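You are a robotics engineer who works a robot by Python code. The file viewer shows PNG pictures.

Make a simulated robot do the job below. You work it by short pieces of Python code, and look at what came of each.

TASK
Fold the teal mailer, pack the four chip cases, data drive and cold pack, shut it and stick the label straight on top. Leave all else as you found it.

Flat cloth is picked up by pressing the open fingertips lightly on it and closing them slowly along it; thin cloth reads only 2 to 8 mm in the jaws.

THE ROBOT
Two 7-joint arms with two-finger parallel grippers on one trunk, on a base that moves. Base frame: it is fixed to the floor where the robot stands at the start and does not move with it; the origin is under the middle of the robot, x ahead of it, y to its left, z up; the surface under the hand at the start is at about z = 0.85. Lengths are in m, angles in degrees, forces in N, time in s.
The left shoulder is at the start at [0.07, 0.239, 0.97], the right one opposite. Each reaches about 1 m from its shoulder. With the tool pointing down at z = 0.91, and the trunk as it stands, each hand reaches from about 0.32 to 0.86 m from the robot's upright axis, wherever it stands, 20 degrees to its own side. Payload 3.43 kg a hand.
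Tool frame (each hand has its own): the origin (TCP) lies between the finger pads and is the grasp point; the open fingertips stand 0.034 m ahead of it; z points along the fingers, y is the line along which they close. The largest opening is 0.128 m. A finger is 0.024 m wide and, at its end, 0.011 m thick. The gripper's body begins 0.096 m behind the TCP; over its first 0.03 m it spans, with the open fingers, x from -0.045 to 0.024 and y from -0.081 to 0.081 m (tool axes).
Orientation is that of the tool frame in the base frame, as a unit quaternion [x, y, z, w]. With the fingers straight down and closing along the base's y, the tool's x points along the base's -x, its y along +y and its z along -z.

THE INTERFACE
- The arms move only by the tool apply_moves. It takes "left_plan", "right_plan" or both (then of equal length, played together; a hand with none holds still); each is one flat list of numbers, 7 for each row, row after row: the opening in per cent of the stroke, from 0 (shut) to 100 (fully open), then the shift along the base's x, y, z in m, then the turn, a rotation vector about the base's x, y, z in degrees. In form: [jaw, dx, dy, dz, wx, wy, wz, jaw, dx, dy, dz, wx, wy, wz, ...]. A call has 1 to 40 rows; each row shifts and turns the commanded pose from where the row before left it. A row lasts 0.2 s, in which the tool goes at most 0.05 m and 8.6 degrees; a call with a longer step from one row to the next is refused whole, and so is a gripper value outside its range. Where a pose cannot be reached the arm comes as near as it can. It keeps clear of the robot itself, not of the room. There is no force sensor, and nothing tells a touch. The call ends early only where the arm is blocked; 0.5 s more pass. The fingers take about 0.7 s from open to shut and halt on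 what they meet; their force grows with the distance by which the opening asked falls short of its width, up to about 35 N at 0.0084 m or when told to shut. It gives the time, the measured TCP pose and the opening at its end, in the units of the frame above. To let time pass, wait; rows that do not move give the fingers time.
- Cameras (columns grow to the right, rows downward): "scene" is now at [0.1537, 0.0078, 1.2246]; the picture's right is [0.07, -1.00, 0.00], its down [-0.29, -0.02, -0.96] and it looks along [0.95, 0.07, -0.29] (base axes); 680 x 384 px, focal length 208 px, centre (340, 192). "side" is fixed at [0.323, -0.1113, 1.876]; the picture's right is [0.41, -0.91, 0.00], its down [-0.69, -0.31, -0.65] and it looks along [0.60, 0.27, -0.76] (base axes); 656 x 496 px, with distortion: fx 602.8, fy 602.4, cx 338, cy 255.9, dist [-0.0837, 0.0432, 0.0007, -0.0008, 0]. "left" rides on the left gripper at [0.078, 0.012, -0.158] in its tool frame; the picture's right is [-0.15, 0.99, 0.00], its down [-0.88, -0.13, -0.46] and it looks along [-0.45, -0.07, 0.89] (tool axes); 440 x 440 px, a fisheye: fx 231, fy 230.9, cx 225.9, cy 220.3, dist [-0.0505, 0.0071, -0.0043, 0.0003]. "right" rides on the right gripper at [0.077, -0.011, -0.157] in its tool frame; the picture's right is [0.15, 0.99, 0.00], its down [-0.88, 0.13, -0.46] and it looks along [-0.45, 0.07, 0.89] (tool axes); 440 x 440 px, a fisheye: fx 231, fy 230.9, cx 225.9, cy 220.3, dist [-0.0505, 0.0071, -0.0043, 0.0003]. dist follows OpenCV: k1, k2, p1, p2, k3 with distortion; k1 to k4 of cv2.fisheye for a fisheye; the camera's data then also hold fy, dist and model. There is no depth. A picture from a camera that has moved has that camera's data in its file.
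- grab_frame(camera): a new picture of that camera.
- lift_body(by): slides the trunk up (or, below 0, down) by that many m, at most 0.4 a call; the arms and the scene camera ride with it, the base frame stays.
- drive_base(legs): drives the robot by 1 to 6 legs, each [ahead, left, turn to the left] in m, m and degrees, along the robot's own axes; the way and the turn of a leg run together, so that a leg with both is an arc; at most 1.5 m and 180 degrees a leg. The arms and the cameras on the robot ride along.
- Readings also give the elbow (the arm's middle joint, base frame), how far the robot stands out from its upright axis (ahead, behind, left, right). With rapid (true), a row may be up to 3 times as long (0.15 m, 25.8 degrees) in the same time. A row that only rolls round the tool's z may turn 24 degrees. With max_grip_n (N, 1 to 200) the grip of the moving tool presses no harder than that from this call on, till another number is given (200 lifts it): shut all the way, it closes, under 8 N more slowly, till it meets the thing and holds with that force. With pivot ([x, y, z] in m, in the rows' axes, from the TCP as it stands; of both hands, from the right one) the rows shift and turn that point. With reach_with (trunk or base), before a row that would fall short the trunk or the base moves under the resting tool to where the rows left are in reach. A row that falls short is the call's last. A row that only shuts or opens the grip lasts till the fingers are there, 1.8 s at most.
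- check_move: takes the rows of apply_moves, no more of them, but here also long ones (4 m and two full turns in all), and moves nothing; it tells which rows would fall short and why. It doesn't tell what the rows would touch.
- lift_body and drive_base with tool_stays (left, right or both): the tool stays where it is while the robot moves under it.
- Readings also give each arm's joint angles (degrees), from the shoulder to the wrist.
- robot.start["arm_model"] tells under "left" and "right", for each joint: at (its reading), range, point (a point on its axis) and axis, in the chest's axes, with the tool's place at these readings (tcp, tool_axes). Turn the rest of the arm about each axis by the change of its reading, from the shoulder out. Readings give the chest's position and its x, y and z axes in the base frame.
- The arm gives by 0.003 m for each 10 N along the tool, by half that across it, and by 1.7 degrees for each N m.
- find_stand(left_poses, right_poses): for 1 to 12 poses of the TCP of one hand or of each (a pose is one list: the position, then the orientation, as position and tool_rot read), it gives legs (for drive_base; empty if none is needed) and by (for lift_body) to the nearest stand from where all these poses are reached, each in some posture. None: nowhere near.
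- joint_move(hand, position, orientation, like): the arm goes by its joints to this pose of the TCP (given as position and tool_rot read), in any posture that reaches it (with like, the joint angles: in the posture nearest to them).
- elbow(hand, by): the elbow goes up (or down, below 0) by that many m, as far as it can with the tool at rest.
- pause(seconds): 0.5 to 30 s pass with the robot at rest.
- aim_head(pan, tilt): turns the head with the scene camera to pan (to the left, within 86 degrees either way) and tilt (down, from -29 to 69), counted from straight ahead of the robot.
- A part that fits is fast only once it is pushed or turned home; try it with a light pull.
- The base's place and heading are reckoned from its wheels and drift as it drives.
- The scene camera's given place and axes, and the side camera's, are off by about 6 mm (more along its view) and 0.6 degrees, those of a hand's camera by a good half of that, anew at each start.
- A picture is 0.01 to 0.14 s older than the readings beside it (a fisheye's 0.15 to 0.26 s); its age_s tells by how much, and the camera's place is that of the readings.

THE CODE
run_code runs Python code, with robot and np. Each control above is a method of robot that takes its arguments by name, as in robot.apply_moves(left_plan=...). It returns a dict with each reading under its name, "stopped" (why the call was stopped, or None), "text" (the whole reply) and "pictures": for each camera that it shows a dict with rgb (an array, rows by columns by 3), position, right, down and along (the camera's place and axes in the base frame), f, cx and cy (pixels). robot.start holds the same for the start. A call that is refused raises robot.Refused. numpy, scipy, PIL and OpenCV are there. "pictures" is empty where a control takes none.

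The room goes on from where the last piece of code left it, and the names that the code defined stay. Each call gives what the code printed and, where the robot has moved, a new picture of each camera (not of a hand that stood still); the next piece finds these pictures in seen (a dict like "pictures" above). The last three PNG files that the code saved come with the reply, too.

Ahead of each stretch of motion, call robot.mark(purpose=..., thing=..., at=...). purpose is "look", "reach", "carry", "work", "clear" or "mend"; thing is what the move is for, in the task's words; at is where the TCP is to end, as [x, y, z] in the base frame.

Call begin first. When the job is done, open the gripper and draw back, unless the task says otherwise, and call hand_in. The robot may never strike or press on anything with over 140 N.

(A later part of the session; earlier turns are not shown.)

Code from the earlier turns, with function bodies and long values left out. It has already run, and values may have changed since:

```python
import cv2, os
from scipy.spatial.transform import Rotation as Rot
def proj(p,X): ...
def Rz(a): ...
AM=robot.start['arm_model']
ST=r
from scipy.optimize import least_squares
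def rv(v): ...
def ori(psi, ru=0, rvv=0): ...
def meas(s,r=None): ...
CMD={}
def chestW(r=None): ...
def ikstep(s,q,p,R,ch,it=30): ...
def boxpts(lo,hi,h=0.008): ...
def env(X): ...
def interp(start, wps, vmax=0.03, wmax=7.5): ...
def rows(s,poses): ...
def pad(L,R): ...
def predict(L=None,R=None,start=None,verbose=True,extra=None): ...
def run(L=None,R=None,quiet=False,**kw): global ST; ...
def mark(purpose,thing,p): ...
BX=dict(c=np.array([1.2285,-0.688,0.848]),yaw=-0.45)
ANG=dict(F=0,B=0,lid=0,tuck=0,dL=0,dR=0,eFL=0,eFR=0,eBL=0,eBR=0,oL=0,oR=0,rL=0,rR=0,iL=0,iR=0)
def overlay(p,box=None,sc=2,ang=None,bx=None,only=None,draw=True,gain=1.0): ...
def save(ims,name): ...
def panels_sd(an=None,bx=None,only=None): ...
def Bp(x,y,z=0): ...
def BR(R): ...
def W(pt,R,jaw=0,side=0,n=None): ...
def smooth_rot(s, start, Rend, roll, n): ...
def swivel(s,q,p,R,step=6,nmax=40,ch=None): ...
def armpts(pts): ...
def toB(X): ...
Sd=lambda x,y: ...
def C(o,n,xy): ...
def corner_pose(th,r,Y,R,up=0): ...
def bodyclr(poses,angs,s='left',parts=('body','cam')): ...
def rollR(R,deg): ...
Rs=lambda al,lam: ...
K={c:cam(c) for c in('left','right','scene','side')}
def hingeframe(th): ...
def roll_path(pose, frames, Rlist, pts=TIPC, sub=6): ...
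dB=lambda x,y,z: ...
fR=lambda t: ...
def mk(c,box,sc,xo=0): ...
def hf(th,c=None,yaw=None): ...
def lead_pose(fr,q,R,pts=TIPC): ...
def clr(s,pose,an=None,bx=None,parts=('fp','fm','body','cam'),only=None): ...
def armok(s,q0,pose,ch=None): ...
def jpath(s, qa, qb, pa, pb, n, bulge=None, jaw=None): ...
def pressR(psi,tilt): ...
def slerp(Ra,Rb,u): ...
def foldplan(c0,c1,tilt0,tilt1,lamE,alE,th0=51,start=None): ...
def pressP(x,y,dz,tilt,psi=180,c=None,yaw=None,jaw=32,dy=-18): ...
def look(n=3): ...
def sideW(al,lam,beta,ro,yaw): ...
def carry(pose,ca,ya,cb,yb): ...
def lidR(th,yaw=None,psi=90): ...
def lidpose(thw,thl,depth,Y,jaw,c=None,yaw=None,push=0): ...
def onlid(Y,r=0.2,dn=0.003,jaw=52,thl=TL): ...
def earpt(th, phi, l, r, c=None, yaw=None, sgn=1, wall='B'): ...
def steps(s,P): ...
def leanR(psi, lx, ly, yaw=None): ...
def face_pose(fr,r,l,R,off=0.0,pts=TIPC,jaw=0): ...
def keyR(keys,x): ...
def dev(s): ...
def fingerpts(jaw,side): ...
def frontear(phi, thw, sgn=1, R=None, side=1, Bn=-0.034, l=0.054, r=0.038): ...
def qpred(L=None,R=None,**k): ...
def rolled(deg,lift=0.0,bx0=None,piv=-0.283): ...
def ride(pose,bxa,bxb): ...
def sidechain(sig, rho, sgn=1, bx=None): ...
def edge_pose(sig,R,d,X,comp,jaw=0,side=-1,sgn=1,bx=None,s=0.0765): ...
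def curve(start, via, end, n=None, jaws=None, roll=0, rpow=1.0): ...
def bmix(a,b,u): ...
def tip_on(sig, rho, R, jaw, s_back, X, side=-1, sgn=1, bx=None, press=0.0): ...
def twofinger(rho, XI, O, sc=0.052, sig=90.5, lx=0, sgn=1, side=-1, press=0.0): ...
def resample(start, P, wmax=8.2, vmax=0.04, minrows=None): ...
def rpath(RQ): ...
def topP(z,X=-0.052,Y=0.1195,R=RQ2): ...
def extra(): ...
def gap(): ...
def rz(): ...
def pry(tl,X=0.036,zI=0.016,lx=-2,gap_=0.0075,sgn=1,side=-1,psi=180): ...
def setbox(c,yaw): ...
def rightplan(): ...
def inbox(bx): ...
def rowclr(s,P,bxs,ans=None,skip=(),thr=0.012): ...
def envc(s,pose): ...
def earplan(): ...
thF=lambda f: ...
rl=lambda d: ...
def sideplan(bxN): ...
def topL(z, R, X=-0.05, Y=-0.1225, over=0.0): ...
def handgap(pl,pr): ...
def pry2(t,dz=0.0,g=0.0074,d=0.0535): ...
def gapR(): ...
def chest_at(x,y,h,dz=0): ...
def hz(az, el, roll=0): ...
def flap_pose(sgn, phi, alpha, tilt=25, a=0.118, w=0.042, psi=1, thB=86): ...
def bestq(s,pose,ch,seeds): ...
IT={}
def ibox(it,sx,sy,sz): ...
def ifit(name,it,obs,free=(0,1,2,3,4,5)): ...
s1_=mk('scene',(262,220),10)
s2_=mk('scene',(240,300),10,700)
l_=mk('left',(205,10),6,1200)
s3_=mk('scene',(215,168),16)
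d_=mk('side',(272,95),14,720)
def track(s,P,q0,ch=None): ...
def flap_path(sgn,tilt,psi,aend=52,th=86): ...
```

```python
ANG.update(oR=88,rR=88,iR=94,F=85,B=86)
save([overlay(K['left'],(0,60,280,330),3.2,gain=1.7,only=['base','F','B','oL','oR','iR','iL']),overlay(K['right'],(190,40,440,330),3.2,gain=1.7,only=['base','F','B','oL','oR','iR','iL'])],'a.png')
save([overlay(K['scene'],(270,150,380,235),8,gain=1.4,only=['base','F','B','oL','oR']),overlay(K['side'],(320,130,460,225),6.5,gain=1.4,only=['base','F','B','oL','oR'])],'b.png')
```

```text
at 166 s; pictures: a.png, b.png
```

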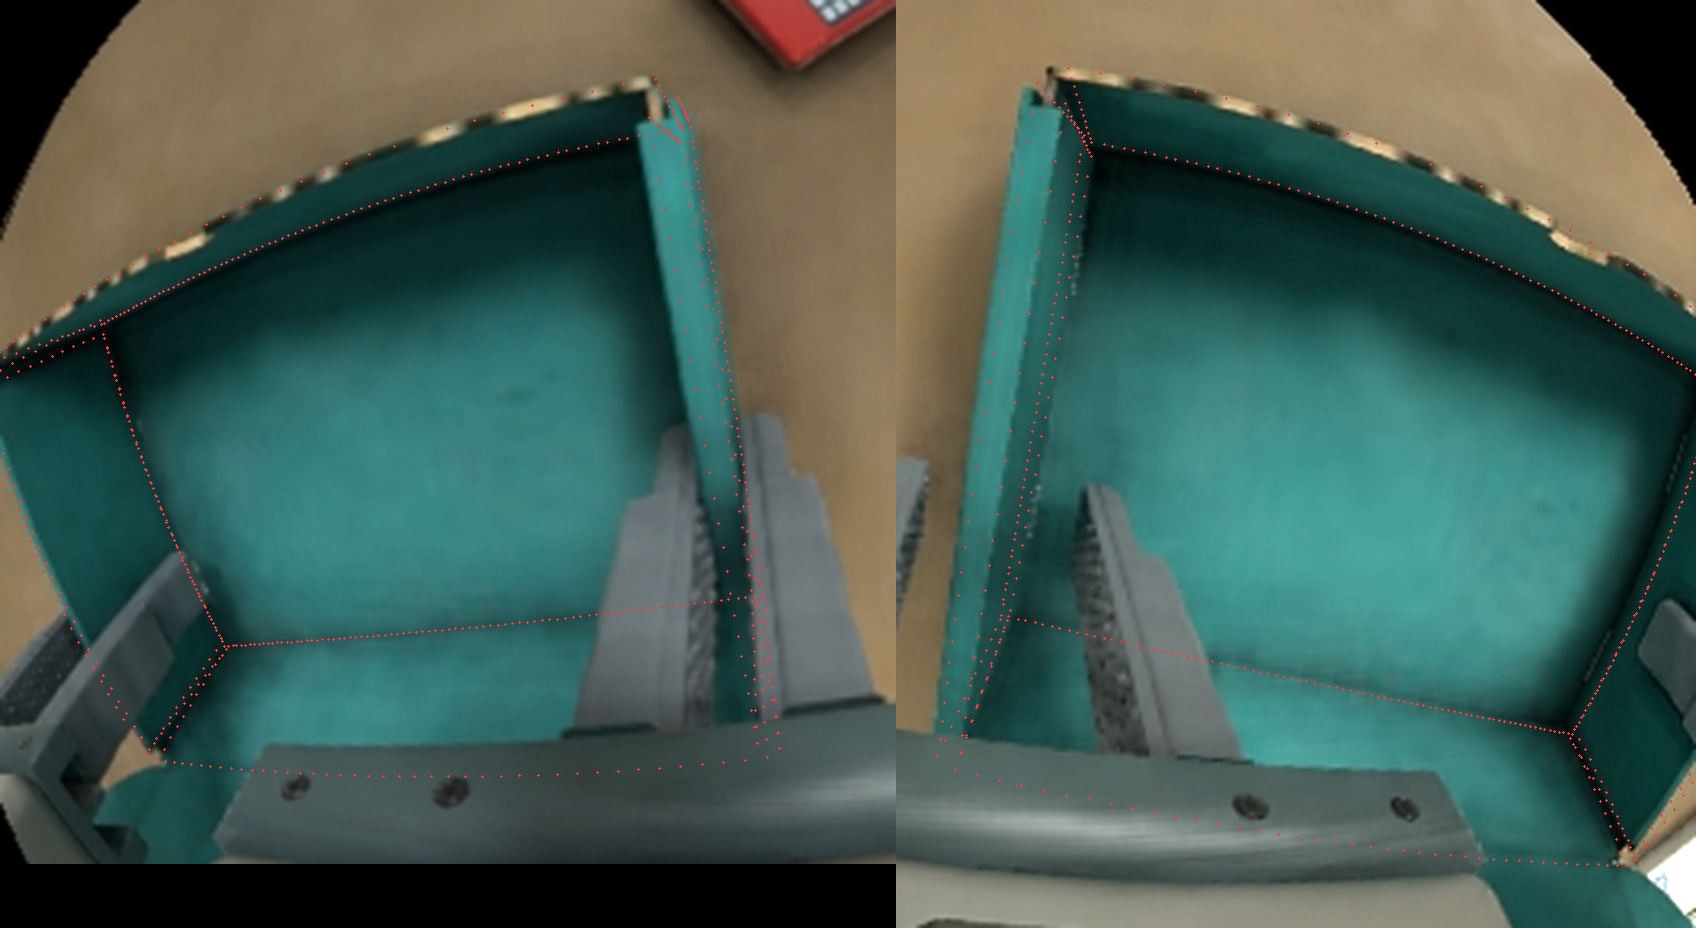

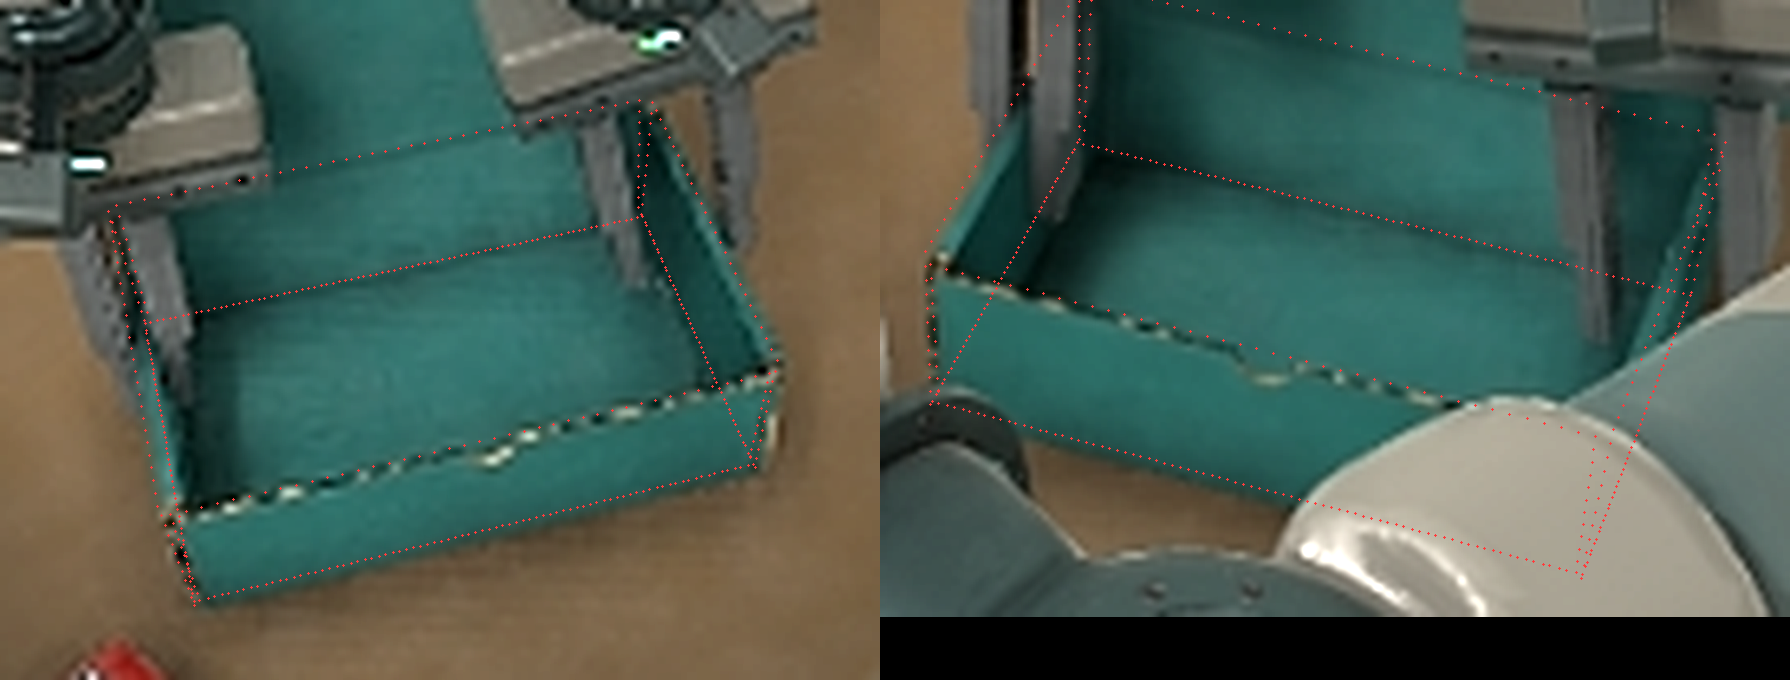

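```python
BX['c']=BX['c']+BR(np.array([0,-0.001,0]))
from math import comb
def arch(start,end,k0=0.12,k1=0.12,side=(0,0,0),jaws=None,vmax=0.04,vend=0.014,vstart=0.02,roll=0,rwin=(0,1),wmax=8.0,n=None):
    # fingertip on a quintic curve that leaves and arrives along k0/k1 (number = straight up); slows near both ends
    t0=start[0]+start[1][:,2]*0.034; t1=end[0]+end[1][:,2]*0.034
    v=lambda k:np.array([0,0,k],float) if np.isscalar(k) else np.asarray(k,float)
    sd=np.asarray(side,float); Cp=np.array([t0,t0+v(k0)*0.55,t0+v(k0)+sd,t1+v(k1)+sd,t1+v(k1)*0.55,t1])
    t=np.linspace(0,1,400); Bm=np.stack([comb(5,i)*t**i*(1-t)**(5-i) for i in range(6)],1); X=Bm@Cp
    u=np.clip((t-rwin[0])/(rwin[1]-rwin[0]),0,1); h=u*u*(3-2*u)
    sw,ph=smooth_rot(None,start[1],end[1],roll,0); ang=np.degrees(np.hypot(np.linalg.norm(sw),ph))
    ds=np.linalg.norm(np.diff(X,axis=0),axis=1); s=np.r_[0,np.cumsum(ds)]; sm=(s[1:]+s[:-1])/2
    vl=np.minimum(vmax,np.minimum(vstart+0.6*sm,vend+0.55*(s[-1]-sm)))
    c=np.r_[0,np.cumsum(np.maximum(ds/vl,ang*np.diff(h)/wmax))]; n=max(n or 0,int(np.ceil(c[-1]))); out=[]
    for k in range(1,n+1):
        tk=np.interp(c[-1]*k/n,c,t); hk=np.interp(tk,t,h); R=Rot.from_rotvec(sw*hk).as_matrix()@start[1]@Rz(ph*hk)
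        x=np.array([np.interp(tk,t,X[:,i]) for i in range(3)])
        j=end[2] if jaws is None else float(np.interp(tk,jaws[0],jaws[1]))
        out.append((x-R[:,2]*0.034,R,j))
    return out
def ipts(it,step=0.01):
    d=it['d']; return boxpts([-d[0]/2,-d[1]/2,0],[d[0]/2,d[1]/2,d[2]],step)@Rz(np.radians(it['yaw'])).T+[it['c'][0],it['c'][1],it.get('z0',0.849)]
def heldclr(P,grasp,it,an=None):
    loc=(ipts(it)-grasp[0])@grasp[1]; f=panels_sd(dict(ANG,**(an or {}))); o={}
    for i,(p,R,j) in enumerate(P):
        X=loc@R.T+p
        for k,v in list(f(X).items())+list(env(X).items()):
            if k!='base' and (k not in o or v.min()<o[k][0]): o[k]=(round(float(v.min()),3),i)
    return {k:v for k,v in o.items() if v[0]<0.03}
def jw(width): return width/0.128*100
for n in('red','yellow','blue'): IT[n]['d']=np.array([0.055,0.047,0.017])
ZG=0.8535; ZP=ZG+0.0035
gRed=W([IT['red']['c'][0]-0.003,IT['red']['c'][1]+0.003,ZG],ori(IT['red']['yaw']+90),jw(0.069))
L0=[(CMD['left'][0],CMD['left'][1],22)]
L1=arch(L0[-1],gRed,0.13,0.13,jaws=([0,0.3,0.55,1],[26,26,gRed[2],gRed[2]]),rwin=(0.25,0.8))
print(len(L1),steps('left',L0+L1)); print(rowclr('left',L1,BX,skip=('base',),thr=0.008))
gY=W([*IT['yellow']['c'],ZG],ori(IT['yellow']['yaw']+180),jw(0.072))
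pRed=W(Bp(-0.027,-0.006,ZP-0.8505),leanR(180,0,0),0)
L2=arch((gRed[0],gRed[1],0),pRed,0.17,0.17,rwin=(0.2,0.85))
print(len(L2),heldclr(L2,gRed,IT['red'])); print(rowclr('left',[(p,R,43) for p,R,j in L2],BX,skip=('base',),thr=0.012))
predict(L0+L1+L2,[W([1.05,-0.62,1.0],ori(150),50)])
```

```text
10 (np.float64(0.036), np.float64(7.3))
[(6, {'F': 0.008, 'oL': 0.006, 'rL': 0.008})]
11 {'F': (0.025, 2), 'eFL': (0.026, 1), 'oL': (0.024, 2), 'rL': (0.024, 2), 'iL': (0.027, 2)}
[]
rows 22 close: {'l:sign': (0.041, 8), 'larm:sign': (0.009, 10), 'r:model': (0.034, 0)}
  left q [  85.   16. -105.   91.  -95.   74.  -90.] elbow [ 1.391 -0.255  1.225] ikerr 0.0
  right q [  92.   41.  -93.  123.  -89.   88. -112.] elbow [ 0.765 -0.802  1.282] ikerr 0.0
at 166 s; pictures: none, as the robot has not moved
```

```python
parkL=W([1.36,-0.31,1.18],ori(160),66)
Lw=[(CMD['left'][0],CMD['left'][1],22)]; Lw+=arch(Lw[-1],parkL,0.16,np.array([-0.0,-0.03,-0.08]),jaws=([0,0.3,0.7,1],[26,26,66,66]),vend=0.03)
def grasp(n,w,flip=180,off=(0,0)): return W([IT[n]['c'][0]+off[0],IT[n]['c'][1]+off[1],ZG],ori(IT[n]['yaw']+flip),jw(w))
gY=grasp('yellow',0.072); gB=grasp('blue',0.072); gRed=grasp('red',0.069,90,(-0.003,0.003))
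place=lambda X,Y,z=ZP:W(Bp(X,Y,z-0.8505),leanR(180,0,0),0)
pY,pB,pR=place(0.032,-0.072),place(-0.029,-0.072),place(0.03,-0.007)
R1=arch(CMD['right'],gY,0.17,0.15,jaws=([0,0.3,0.6,1],[34,34,gY[2],gY[2]]),rwin=(0.15,0.8))
ex=panels_sd(only=['lid','tuck','dL','dR'])
print(len(Lw),len(R1),steps('left',Lw),steps('right',R1)); s1=predict(Lw,R1,extra=ex)
print(rowclr('right',R1,BX,skip=('base',),thr=0.012),rowclr('left',Lw,BX,skip=('base',),thr=0.008))
def cycle(g,pl,it,g2,wrel,st):
    A=arch((g[0],g[1],0),pl,0.16,0.19,rwin=(0.2,0.8)); print(len(A),heldclr(A,g,IT[it]),rowclr('right',[(p,R,jw(wrel)) for p,R,j in A],BX,skip=('base',),thr=0.012))
    st=predict(None,A,start=st,extra=ex)
    if g2:
        Bk=arch((pl[0],pl[1],jw(wrel)),g2,0.19,0.15,jaws=([0,0.25,0.6,1],[jw(wrel),jw(wrel),g2[2],g2[2]]),rwin=(0.2,0.8),vstart=0.025)
        print(len(Bk),rowclr('right',Bk,BX,skip=('base',),thr=0.012)); st=predict(None,Bk,start=st,extra=ex)
    return st
s2=cycle(gY,pY,'yellow',gB,0.054,s1); s3=cycle(gB,pB,'blue',gRed,0.054,s2); s4=cycle(gRed,pR,'red',None,0.061,s3)
```

```text
10 15 (np.float64(0.04), np.float64(1.5)) (np.float64(0.037), np.float64(1.7))
rows 15 close: {'lbody:lid': (0.035, 0), 'lbody:tuck': (0.04, 1), 'lbody:dL': (0.035, 0), 'larm:tuck': (0.042, 0), 'rbody:lid': (0.021, 0), 'rbody:tuck': (0.025, 0), 'rbody:dR': (0.021, 0), 'rarm:tuck': (0.03, 0), 'hands': (0.05, 4)}
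  left q [115.  52. -94. 115. -69.  98. -92.] elbow [1.435 0.015 1.394] ikerr 0.0
  right q [  78.    1. -104.  119. -108.   84.  -83.] elbow [ 1.013 -0.649  1.17 ] ikerr 0.0
[] []
14 {'B': (0.02, 13), 'lid': (0.028, 11), 'eFR': (0.028, 13), 'eBR': (0.027, 12), 'rR': (0.029, 11), 'iR': (0.026, 12)} [(12, {'eBR': 0.007, 'oR': 0.011, 'rR': 0.006, 'iR': 0.006}), (13, {'eBR': 0.006, 'oR': 0.011, 'rR': 0.006, 'iR': 0.006})]
rows 14 close: {'rbody:lid': (0.012, 13), 'rbody:tuck': (0.021, 11), 'rbody:dR': (0.024, 13), 'rarm:lid': (0.027, 13), 'rarm:tuck': (0.018, 13), 'rarm:dR': (0.043, 13)}
  right q [  80.   13.  -96.   74.  -97.   79. -132.] elbow [ 0.955 -0.712  1.193] ikerr 0.0
17 [(0, {'eBR': 0.009, 'rR': 0.007, 'iR': 0.007})]
rows 17 close: {'r:sign': (0.053, 16), 'rbody:lid': (0.016, 0), 'rbody:tuck': (0.02, 0), 'rbody:dR': (0.027, 0), 'rarm:lid': (0.05, 0), 'rarm:tuck': (0.022, 0)}
  right q [  77.  -20. -108.  115. -107.   83.  -75.] elbow [ 1.093 -0.511  1.173] ikerr 0.0
17 {'F': (0.018, 13), 'eFR': (0.027, 15), 'eBR': (0.028, 16), 'iR': (0.026, 15)} [(15, {'eFR': 0.007, 'oR': 0.011, 'rR': 0.006, 'iR': 0.006}), (16, {'eFR': 0.007, 'oR': 0.011, 'rR': 0.006, 'iR': 0.006})]
rows 17 close: {'r:sign': (0.059, 0)}
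  right q [  80.   19.  -97.   89. -100.   80. -122.] elbow [ 0.919 -0.736  1.192] ikerr 0.0
12 [(0, {'eFR': 0.008, 'rR': 0.007, 'iR': 0.007}), (8, {'F': 0.012}), (10, {'F': 0.011, 'eFL': 0.011}), (11, {'F': 0.011, 'eFL': 0.011})]
rows 12 close: {'r:sign': (0.043, 10), 'hands': (0.046, 7), 'lhand-rarm': (0.03, 9)}
  right q [  79.   -6. -101.   93. -102.   81. -124.] elbow [ 1.049 -0.606  1.182] ikerr 0.0
12 {'F': (0.021, 2), 'B': (0.023, 11), 'eFL': (0.023, 2), 'oL': (0.02, 2), 'rL': (0.02, 2), 'iL': (0.022, 2)} []
rows 12 close: {'r:sign': (0.042, 0), 'rbody:lid': (0.014, 11), 'rbody:tuck': (0.022, 9), 'rbody:dR': (0.053, 11), 'rarm:lid': (0.029, 11), 'rarm:tuck': (0.02, 11), 'hands': (0.026, 4), 'lhand-rarm': (0.021, 2)}
  right q [  80.    6.  -96.   72.  -98.   80. -128.] elbow [ 0.991 -0.679  1.19 ] ikerr 0.0
at 166 s; pictures: none, as the robot has not moved
```

```python
parkL=W([1.41,-0.23,1.19],ori(160),66)
Lw=[(CMD['left'][0],CMD['left'][1],22)]; Lw+=arch(Lw[-1],parkL,0.22,np.array([-0.0,-0.06,-0.04]),jaws=([0,0.3,0.7,1],[26,26,66,66]),vend=0.03,n=13)
R1=[(CMD['right'][0],CMD['right'][1],34)][:0]+R1
s1=predict(Lw,R1,extra=ex); print(rowclr('left',Lw,BX,skip=('base',),thr=0.008))
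mark('reach','yellow chip case',gY[0]); ok=run(Lw,R1,max_grip_n=18)
def idraw(p,it,box,sc,gain=1.3):
    im=overlay(p,box,sc,draw=False,gain=gain)
    for lv in(0,1):
        V_=[ibox(it,a,b,lv) for a,b in((-1,-1),(1,-1),(1,1),(-1,1),(-1,-1))]
        for a,b in zip(V_,V_[1:]):
            for x in np.linspace(a,b,9):
                uv=(proj(p,x)+0.5-box[:2])*sc-0.5
                if abs(uv[0])<3000: cv2.circle(im,tuple(np.round(uv).astype(int)),1,(255,255,255) if lv else (255,0,255),-1)
    return im
look(3)
save([idraw(K['right'],IT['yellow'],(130,110,330,280),4)],'a.png')
```

```text
rows 15 close: {'lbody:lid': (0.035, 0), 'lbody:tuck': (0.04, 2), 'lbody:dL': (0.035, 0), 'larm:tuck': (0.042, 0), 'rbody:lid': (0.021, 0), 'rbody:tuck': (0.025, 0), 'rbody:dR': (0.021, 0), 'rarm:tuck': (0.03, 0), 'hands': (0.039, 4)}
  left q [ 118.   63.  -94.  115.  -70.  103. -102.] elbow [1.424 0.097 1.373] ikerr 0.0
  right q [  78.    1. -104.  119. -108.   84.  -83.] elbow [ 1.013 -0.649  1.17 ] ikerr 0.0
[]
t 170.1
  left p [ 1.4093 -0.2323  1.2242] dev [-0.7 -2.3  0.2] cam [ 0.1 -0.6 -0.4] deg [-0.2 -0.1  0.1] open 0.084 q [ 118   63  -94  115  -69  104 -102] el [1.42 0.1  1.37]
  right p [ 1.1196 -0.3319  0.8894] dev [-0.8  0.   1.9] cam [-1.1 -0.4  2.5] deg [ 0.  -0.  -0.3] open 0.0712 q [  79    1 -104  120 -107   83  -82] el [ 1.02 -0.65  1.18]
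at 170 s; pictures: scene, right, left, side, a.png
```

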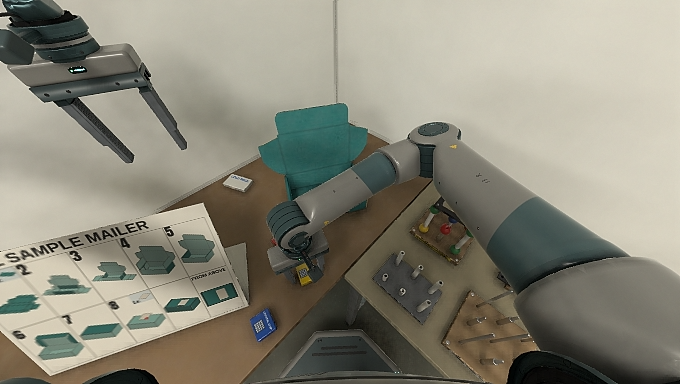

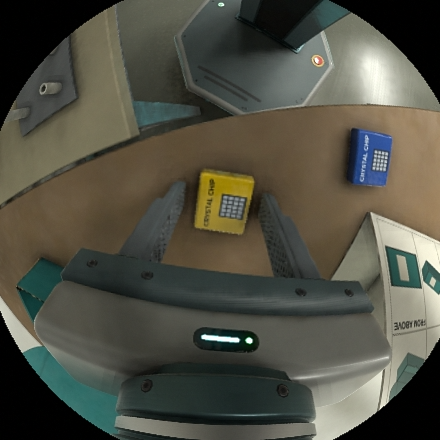

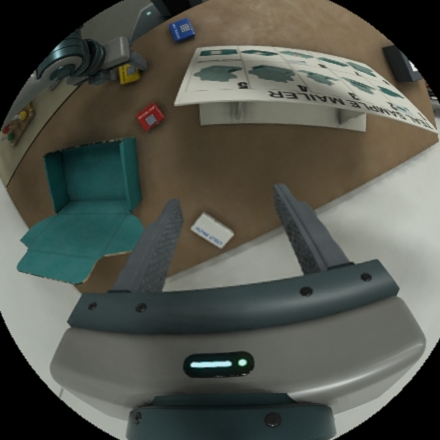

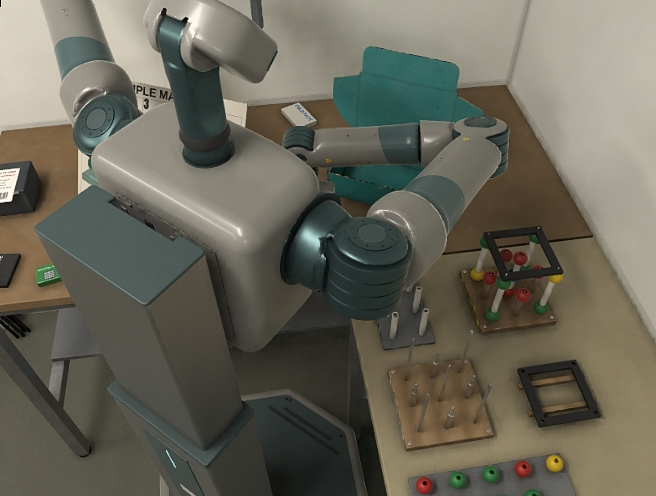

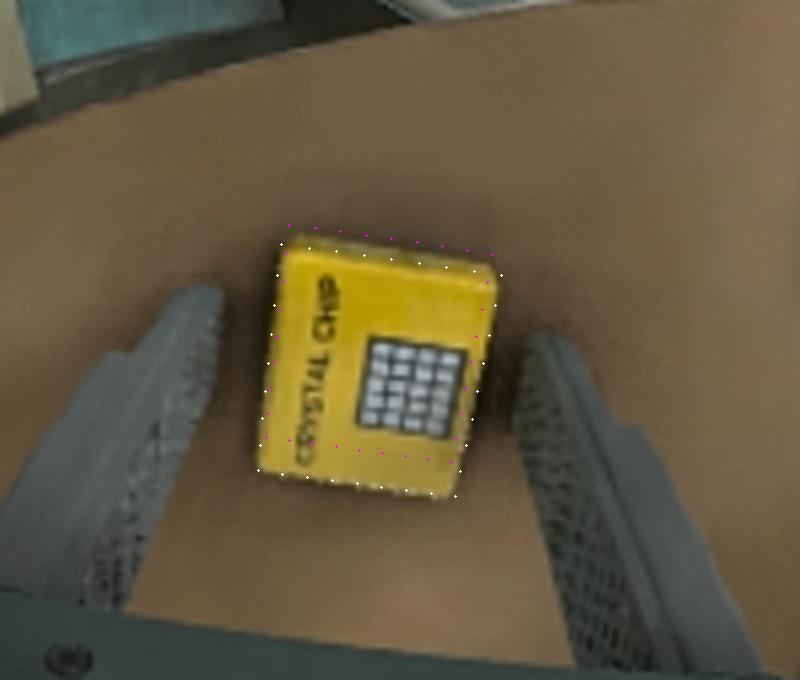

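```python
save([idraw(K['right'],IT['blue'],(320,110,420,200),5)],'b.png')
def grip(s,N,wexp,tol=0.005):
    c=(CMD[s][0],CMD[s][1],0)
    ok=run([c] if s=='left' else None,[c] if s=='right' else None,quiet=True,max_grip_n=N); o=ST[s+'_opening']; print('grip',s,o)
    return ok and abs(o-wexp)<tol
def go(s,P,**k): return run(P if s=='left' else None,P if s=='right' else None,**k)
def carry_in(s,name,g,pl,wrel,k0=0.16,k1=0.19,**k):
    A=arch((g[0],g[1],0),pl,k0,k1,rwin=(0.2,0.8),**k); mark('carry',name,pl[0]); ok=go(s,A,quiet=True); o=ST[s+'_opening']; print('placed',name,'open',o,'dev',(dev(s)*1000).round(1)); return ok and o>wrel-0.014
def next_pick(s,name,wrel,g2,**k):
    r0=(CMD[s][0],CMD[s][1],jw(wrel)); Bk=arch(r0,g2,0.19,0.15,jaws=([0,0.25,0.6,1],[jw(wrel),jw(wrel),g2[2],g2[2]]),rwin=(0.2,0.8),vstart=0.025,**k)
    mark('reach',name,g2[0]); return go(s,[r0]+Bk)
pY=place(0.030,-0.072)
if grip('right',18,0.0455) and carry_in('right','yellow chip case',gY,pY,0.054):
    next_pick('right','blue chip case',0.054,gB)
look(3)
save([idraw(K['right'],IT['blue'],(130,110,330,280),4),overlay(K['left'],(10,110,170,260),4.5,gain=1.6,draw=False)],'a.png')
```

```text
grip right 0.0477
placed yellow chip case open 0.0476 dev [-0.2 -0.5  1.4]
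t 178.7
  left p [ 1.41   -0.2324  1.2243] dev [-0.  -2.4  0.3] cam [ 0.1 -2.5 -1.2] deg [-0.2 -0.1  0.1] open 0.084 q [ 118   63  -94  116  -70  103 -101] el [1.42 0.09 1.37]
  right p [ 1.1008 -0.1784  0.9215] dev [ 0.5 -2.  34. ] cam [-0.3 -2.9 33.5] deg [0.1 0.1 0. ] open 0.0714 q [  80  -20 -104  117 -103   85  -74] el [ 1.09 -0.51  1.2 ]
at 179 s; pictures: scene, right, side, b.png, a.png
```

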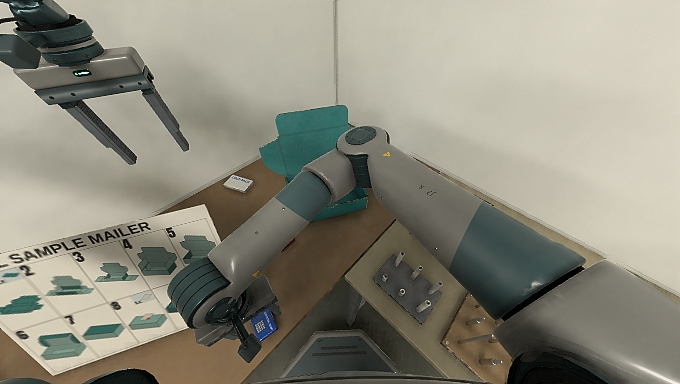

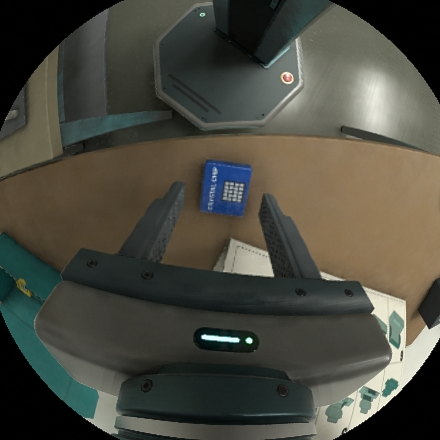

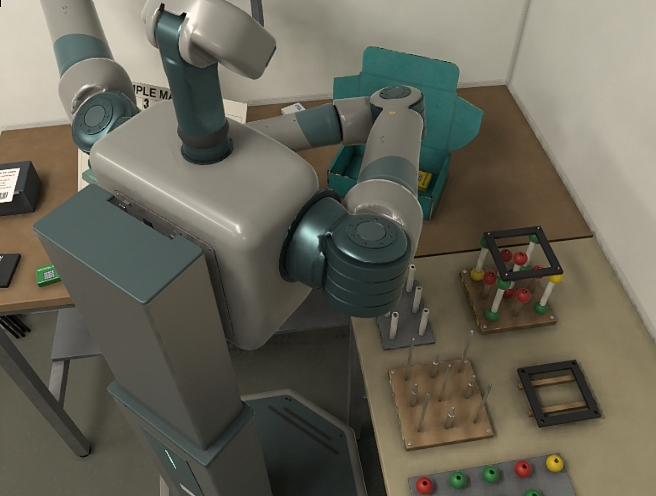

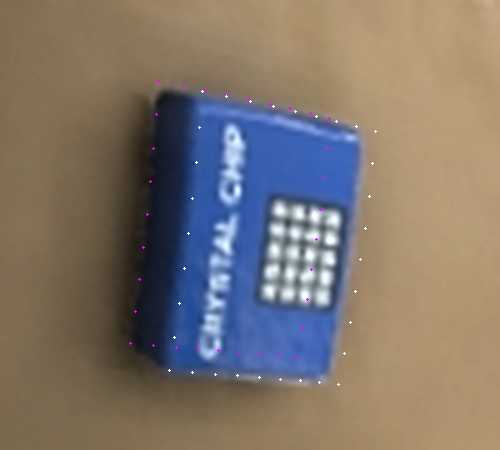

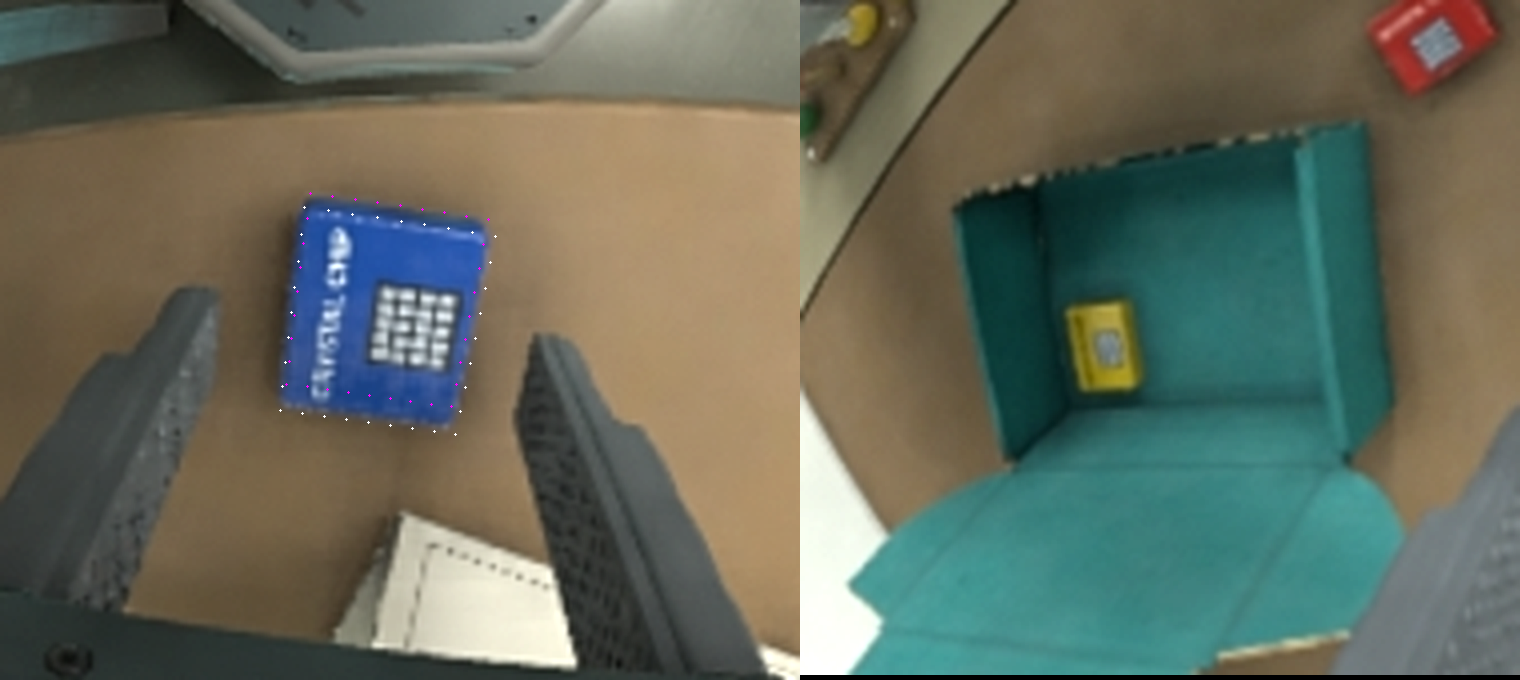

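```python
print(ST['text']); print(ST['stopped'])
```

```text
time: 178.7
left_position: [1.314, 0.5616, 1.2243]
left_tool_rot: [-0.11, 0.994, -0.001, 0.001]
left_opening: 0.084
left_joint angles: [117.7, 62.6, -93.7, 115.6, -69.5, 103.0, -101.4]
left_elbow: [1.1475, 0.8421, 1.3749]
right_position: [1.0242, 0.441, 0.9215]
right_tool_rot: [-0.187, 0.982, 0.001, -0.001]
right_opening: 0.0714
right_joint angles: [80.3, -20.1, -104.2, 117.0, -103.3, 84.6, -73.9]
right_elbow: [1.1991, 0.1542, 1.2017]
right hand out of reach, approached as far as the arm can: row 17 (row 17: the arm would meet the robot's body; short by 0.015 m and 0.0 degrees)
right joints allow a turn about the tool's z of: [0.0, -100.0]
trunk travel left (down, up): [-0.75, 0.19]
robot x, y, heading: [0.7716, 0.3035, -11.3]
stands out: [0.542, 0.299, 0.682, 0.313]
chest position: [0.7707, 0.3054, 1.272]
chest axes: [[0.9812, -0.1931, -0.0034], [0.1931, 0.9812, -0.0024], [0.0038, 0.0017, 1.0]]
head pan, tilt: [-2.0, 50.0]
None
at 179 s; pictures: none, as the robot has not moved
```

```python
pm,Rm_=meas('right'); CMD['right']=(pm-[0,0,0.001],gB[1],gB[2])
def chk2(L=None,R=None):
    L,R,n=pad(L,R); kw={}
    if L: kw['left_plan']=rows('left',L)
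    if R: kw['right_plan']=rows('right',R)
    t=robot.check_move(**kw)['text']; return t
print(chk2(None,[gB]))
for r_ in swivel('right',ST['right_joint angles'],gB[0],gB[1])[::3]: print(r_[0].round(),r_[1].round(3),r_[2],round(r_[3],3))
```

```text
right hand would fall short: row 1 (row 1: the arm would meet the robot's body; short by 0.018 m and 0.0 degrees; another posture of the arm reaches the last pose; with reach_with the robot looks for a place from which the rows are in reach)
[  51.  -15.  -93.  115. -123.  112.  -88.] [ 1.022 -0.487  1.015] pegs 0.03
[  61.  -16.  -99.  115. -116.  101.  -82.] [ 1.052 -0.507  1.071] pegs 0.093
[  71.  -18. -105.  115. -110.   90.  -78.] [ 1.079 -0.514  1.133] sign 0.14
[  81.  -21. -110.  115. -105.   78.  -74.] [ 1.099 -0.506  1.2  ] sign 0.14
at 179 s; pictures: scene, side
```

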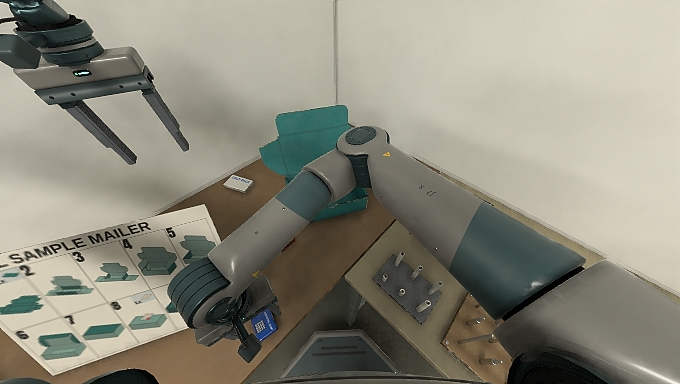

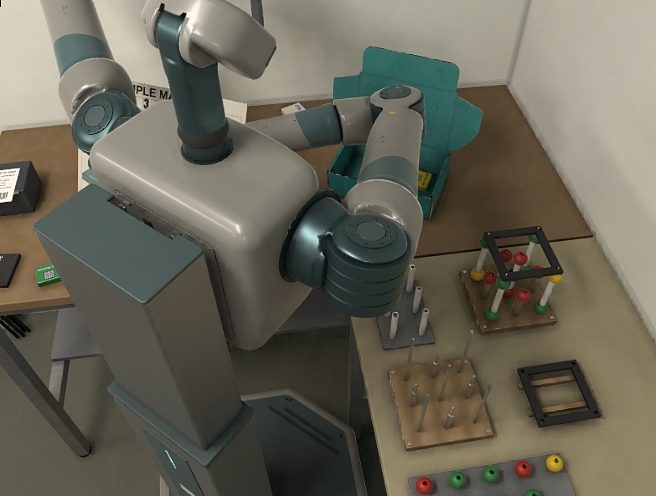

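```python
for tl in(4,7):
    R=gB[1]@rv([0,tl,0]); g=W([IT['blue']['c'][0]+0.001,IT['blue']['c'][1]-0.001,ZG+0.0008],R,gB[2]); print(tl,'z axis',R[:,2].round(3),envc('right',g)); t=chk2(None,interp(CMD['right'],[g+(3,)])); print(t)
    if 'short' not in t: break
```

```text
4 z axis [-0.068  0.013 -0.998] {'sign': 0.052}
every row is in reach
at 179 s; pictures: scene, side
```

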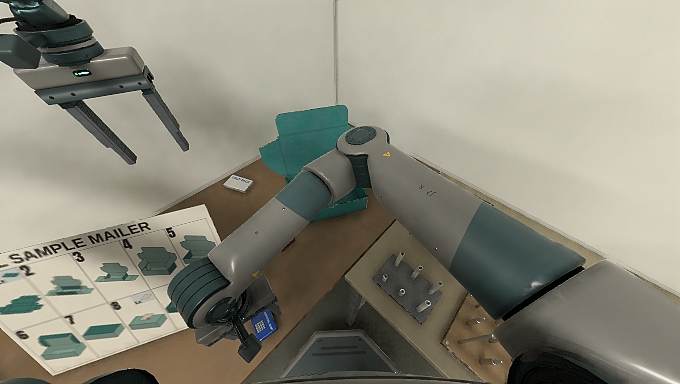

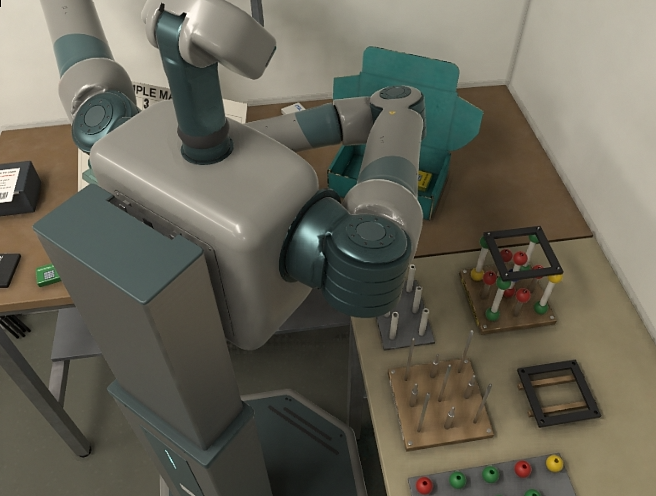

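```python
gB=g; mark('reach','blue chip case',gB[0]); ok=go('right',interp(CMD['right'],[gB+(2,)]))
def place_of(g,it,X,Y,yawB,dz=0.0035):
    # tool pose that sets the item's centre at (X,Y) with its yaw (box frame) as given, keeping the grasp's lean
    a=np.radians(BX['yaw']+yawB-it['yaw']); Q=Rz(a); c=np.array([*it['c'],0.849]); t=Bp(X,Y); t[2]=0.849+dz
    return (t+Q@(g[0]-c),Q@g[1],0)
pB=place_of(gB,IT['blue'],-0.030,-0.072,0)
if ok and abs(dev('right')[2])<0.005 and grip('right',18,0.047): carry_in('right','blue chip case',gB,pB,0.054)
look(3)
save([overlay(K['right'],(100,60,440,330),3,gain=1.5,only=['base','F','B','oL','oR']),overlay(K['left'],(10,90,190,260),4.5,gain=1.6,only=['base','F','B','oL','oR'])],'a.png')
```

```text
t 179.7
  left p [ 1.4101 -0.2318  1.2243] dev [ 0.1 -1.8  0.3] cam [ 0.1 -2.  -1.2] deg [-0.2 -0.1  0.1] open 0.084 q [ 118   63  -94  116  -70  103 -101] el [1.42 0.1  1.38]
  right p [ 1.1035 -0.1785  0.8895] dev [-0.1 -0.7  1.3] cam [-1.3  0.1  0.2] deg [ 0.  -0.1  0. ] open 0.0714 q [  77  -20 -107  112 -102   82  -78] el [ 1.09 -0.51  1.18]
grip right 0.0472
placed blue chip case open 0.0472 dev [ 0.5 -0.8  1. ]
at 185 s; pictures: scene, right, side, a.png
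```

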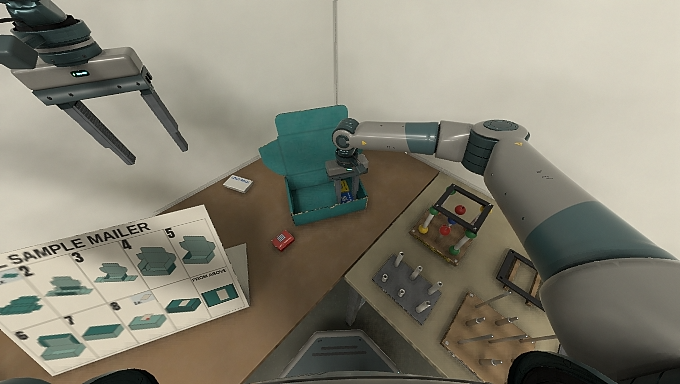

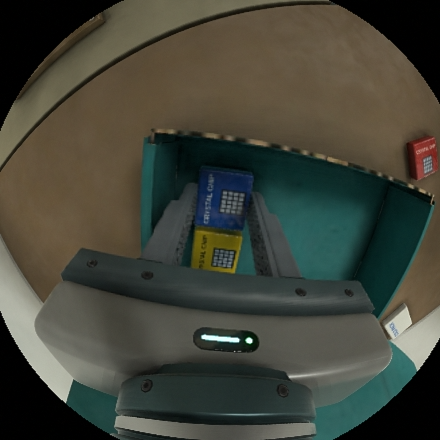

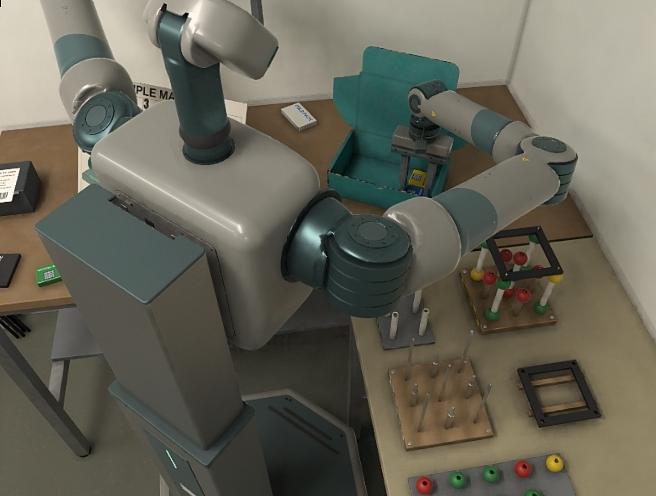

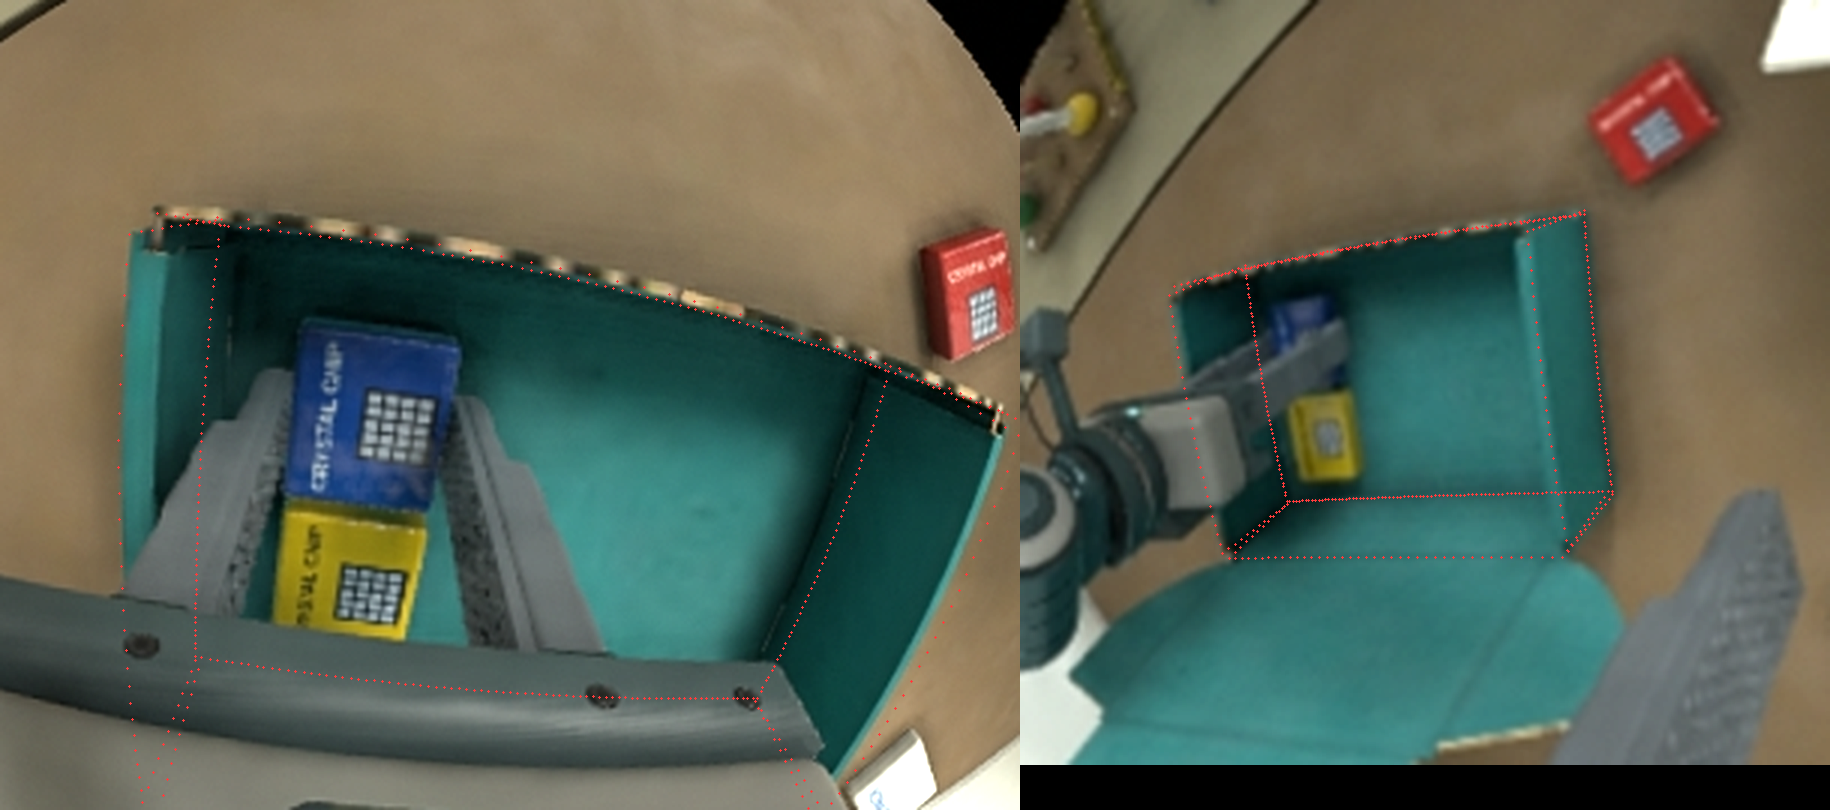

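```python
r0=(CMD['right'][0],CMD['right'][1],jw(0.054)); Bk=arch(r0,gRed,0.19,0.15,jaws=([0,0.25,0.6,1],[jw(0.054),jw(0.054),gRed[2],gRed[2]]),rwin=(0.2,0.8),vstart=0.025)
s1=predict(None,Bk,extra=ex); print(rowclr('right',Bk,BX,skip=('base',),thr=0.008))
pR=place_of(gRed,IT['red'],0.027,-0.0055,90)
A=arch((gRed[0],gRed[1],0),pR,0.16,0.19,rwin=(0.2,0.8)); predict(None,A,start=s1,extra=ex); print(heldclr(A,gRed,IT['red']))
ok=next_pick('right','red chip case',0.054,gRed)
look(2); im=idraw(K['right'],IT['red'],(100,110,330,280),4)
if ok and np.abs(dev('right')).max()<0.005 and grip('right',18,0.0555): carry_in('right','red chip case',gRed,pR,0.060)
look(3)
save([im,overlay(K['right'],(100,60,400,330),3,gain=1.5,draw=False)],'a.png')
```

```text
rows 12 close: {'r:sign': (0.043, 10)}
  right q [  78.   -6. -100.   93. -102.   82. -125.] elbow [ 1.047 -0.606  1.179] ikerr 0.0
[(0, {'rR': 0.006, 'iR': 0.006})]
rows 12 close: {'r:sign': (0.042, 0), 'rbody:lid': (0.02, 11), 'rbody:tuck': (0.028, 9), 'rarm:lid': (0.034, 11), 'rarm:tuck': (0.026, 11)}
  right q [  79.    6.  -95.   73.  -98.   80. -127.] elbow [ 0.99  -0.678  1.187] ikerr 0.0
{'F': (0.021, 2), 'B': (0.029, 11), 'eFL': (0.022, 2), 'oL': (0.019, 2), 'rL': (0.02, 2), 'iL': (0.022, 2)}
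t 188.3
  left p [ 1.41   -0.232   1.2243] dev [-0.  -2.   0.3] cam [ 0.1 -2.  -1.2] deg [-0.2 -0.1  0.1] open 0.084 q [ 118   63  -94  116  -69  103 -101] el [1.42 0.1  1.37]
  right p [ 1.2552 -0.345   0.8897] dev [ 1.1 -0.8  2.2] cam [ 0.4 -2.1  1.1] deg [-0.1  0.3 -0.3] open 0.0684 q [  79   -6 -101   93 -102   81 -124] el [ 1.05 -0.61  1.19]
grip right 0.055
placed red chip case open 0.055 dev [ 0.9 -1.2 -0.1]
at 192 s; pictures: scene, right, side, a.png
```

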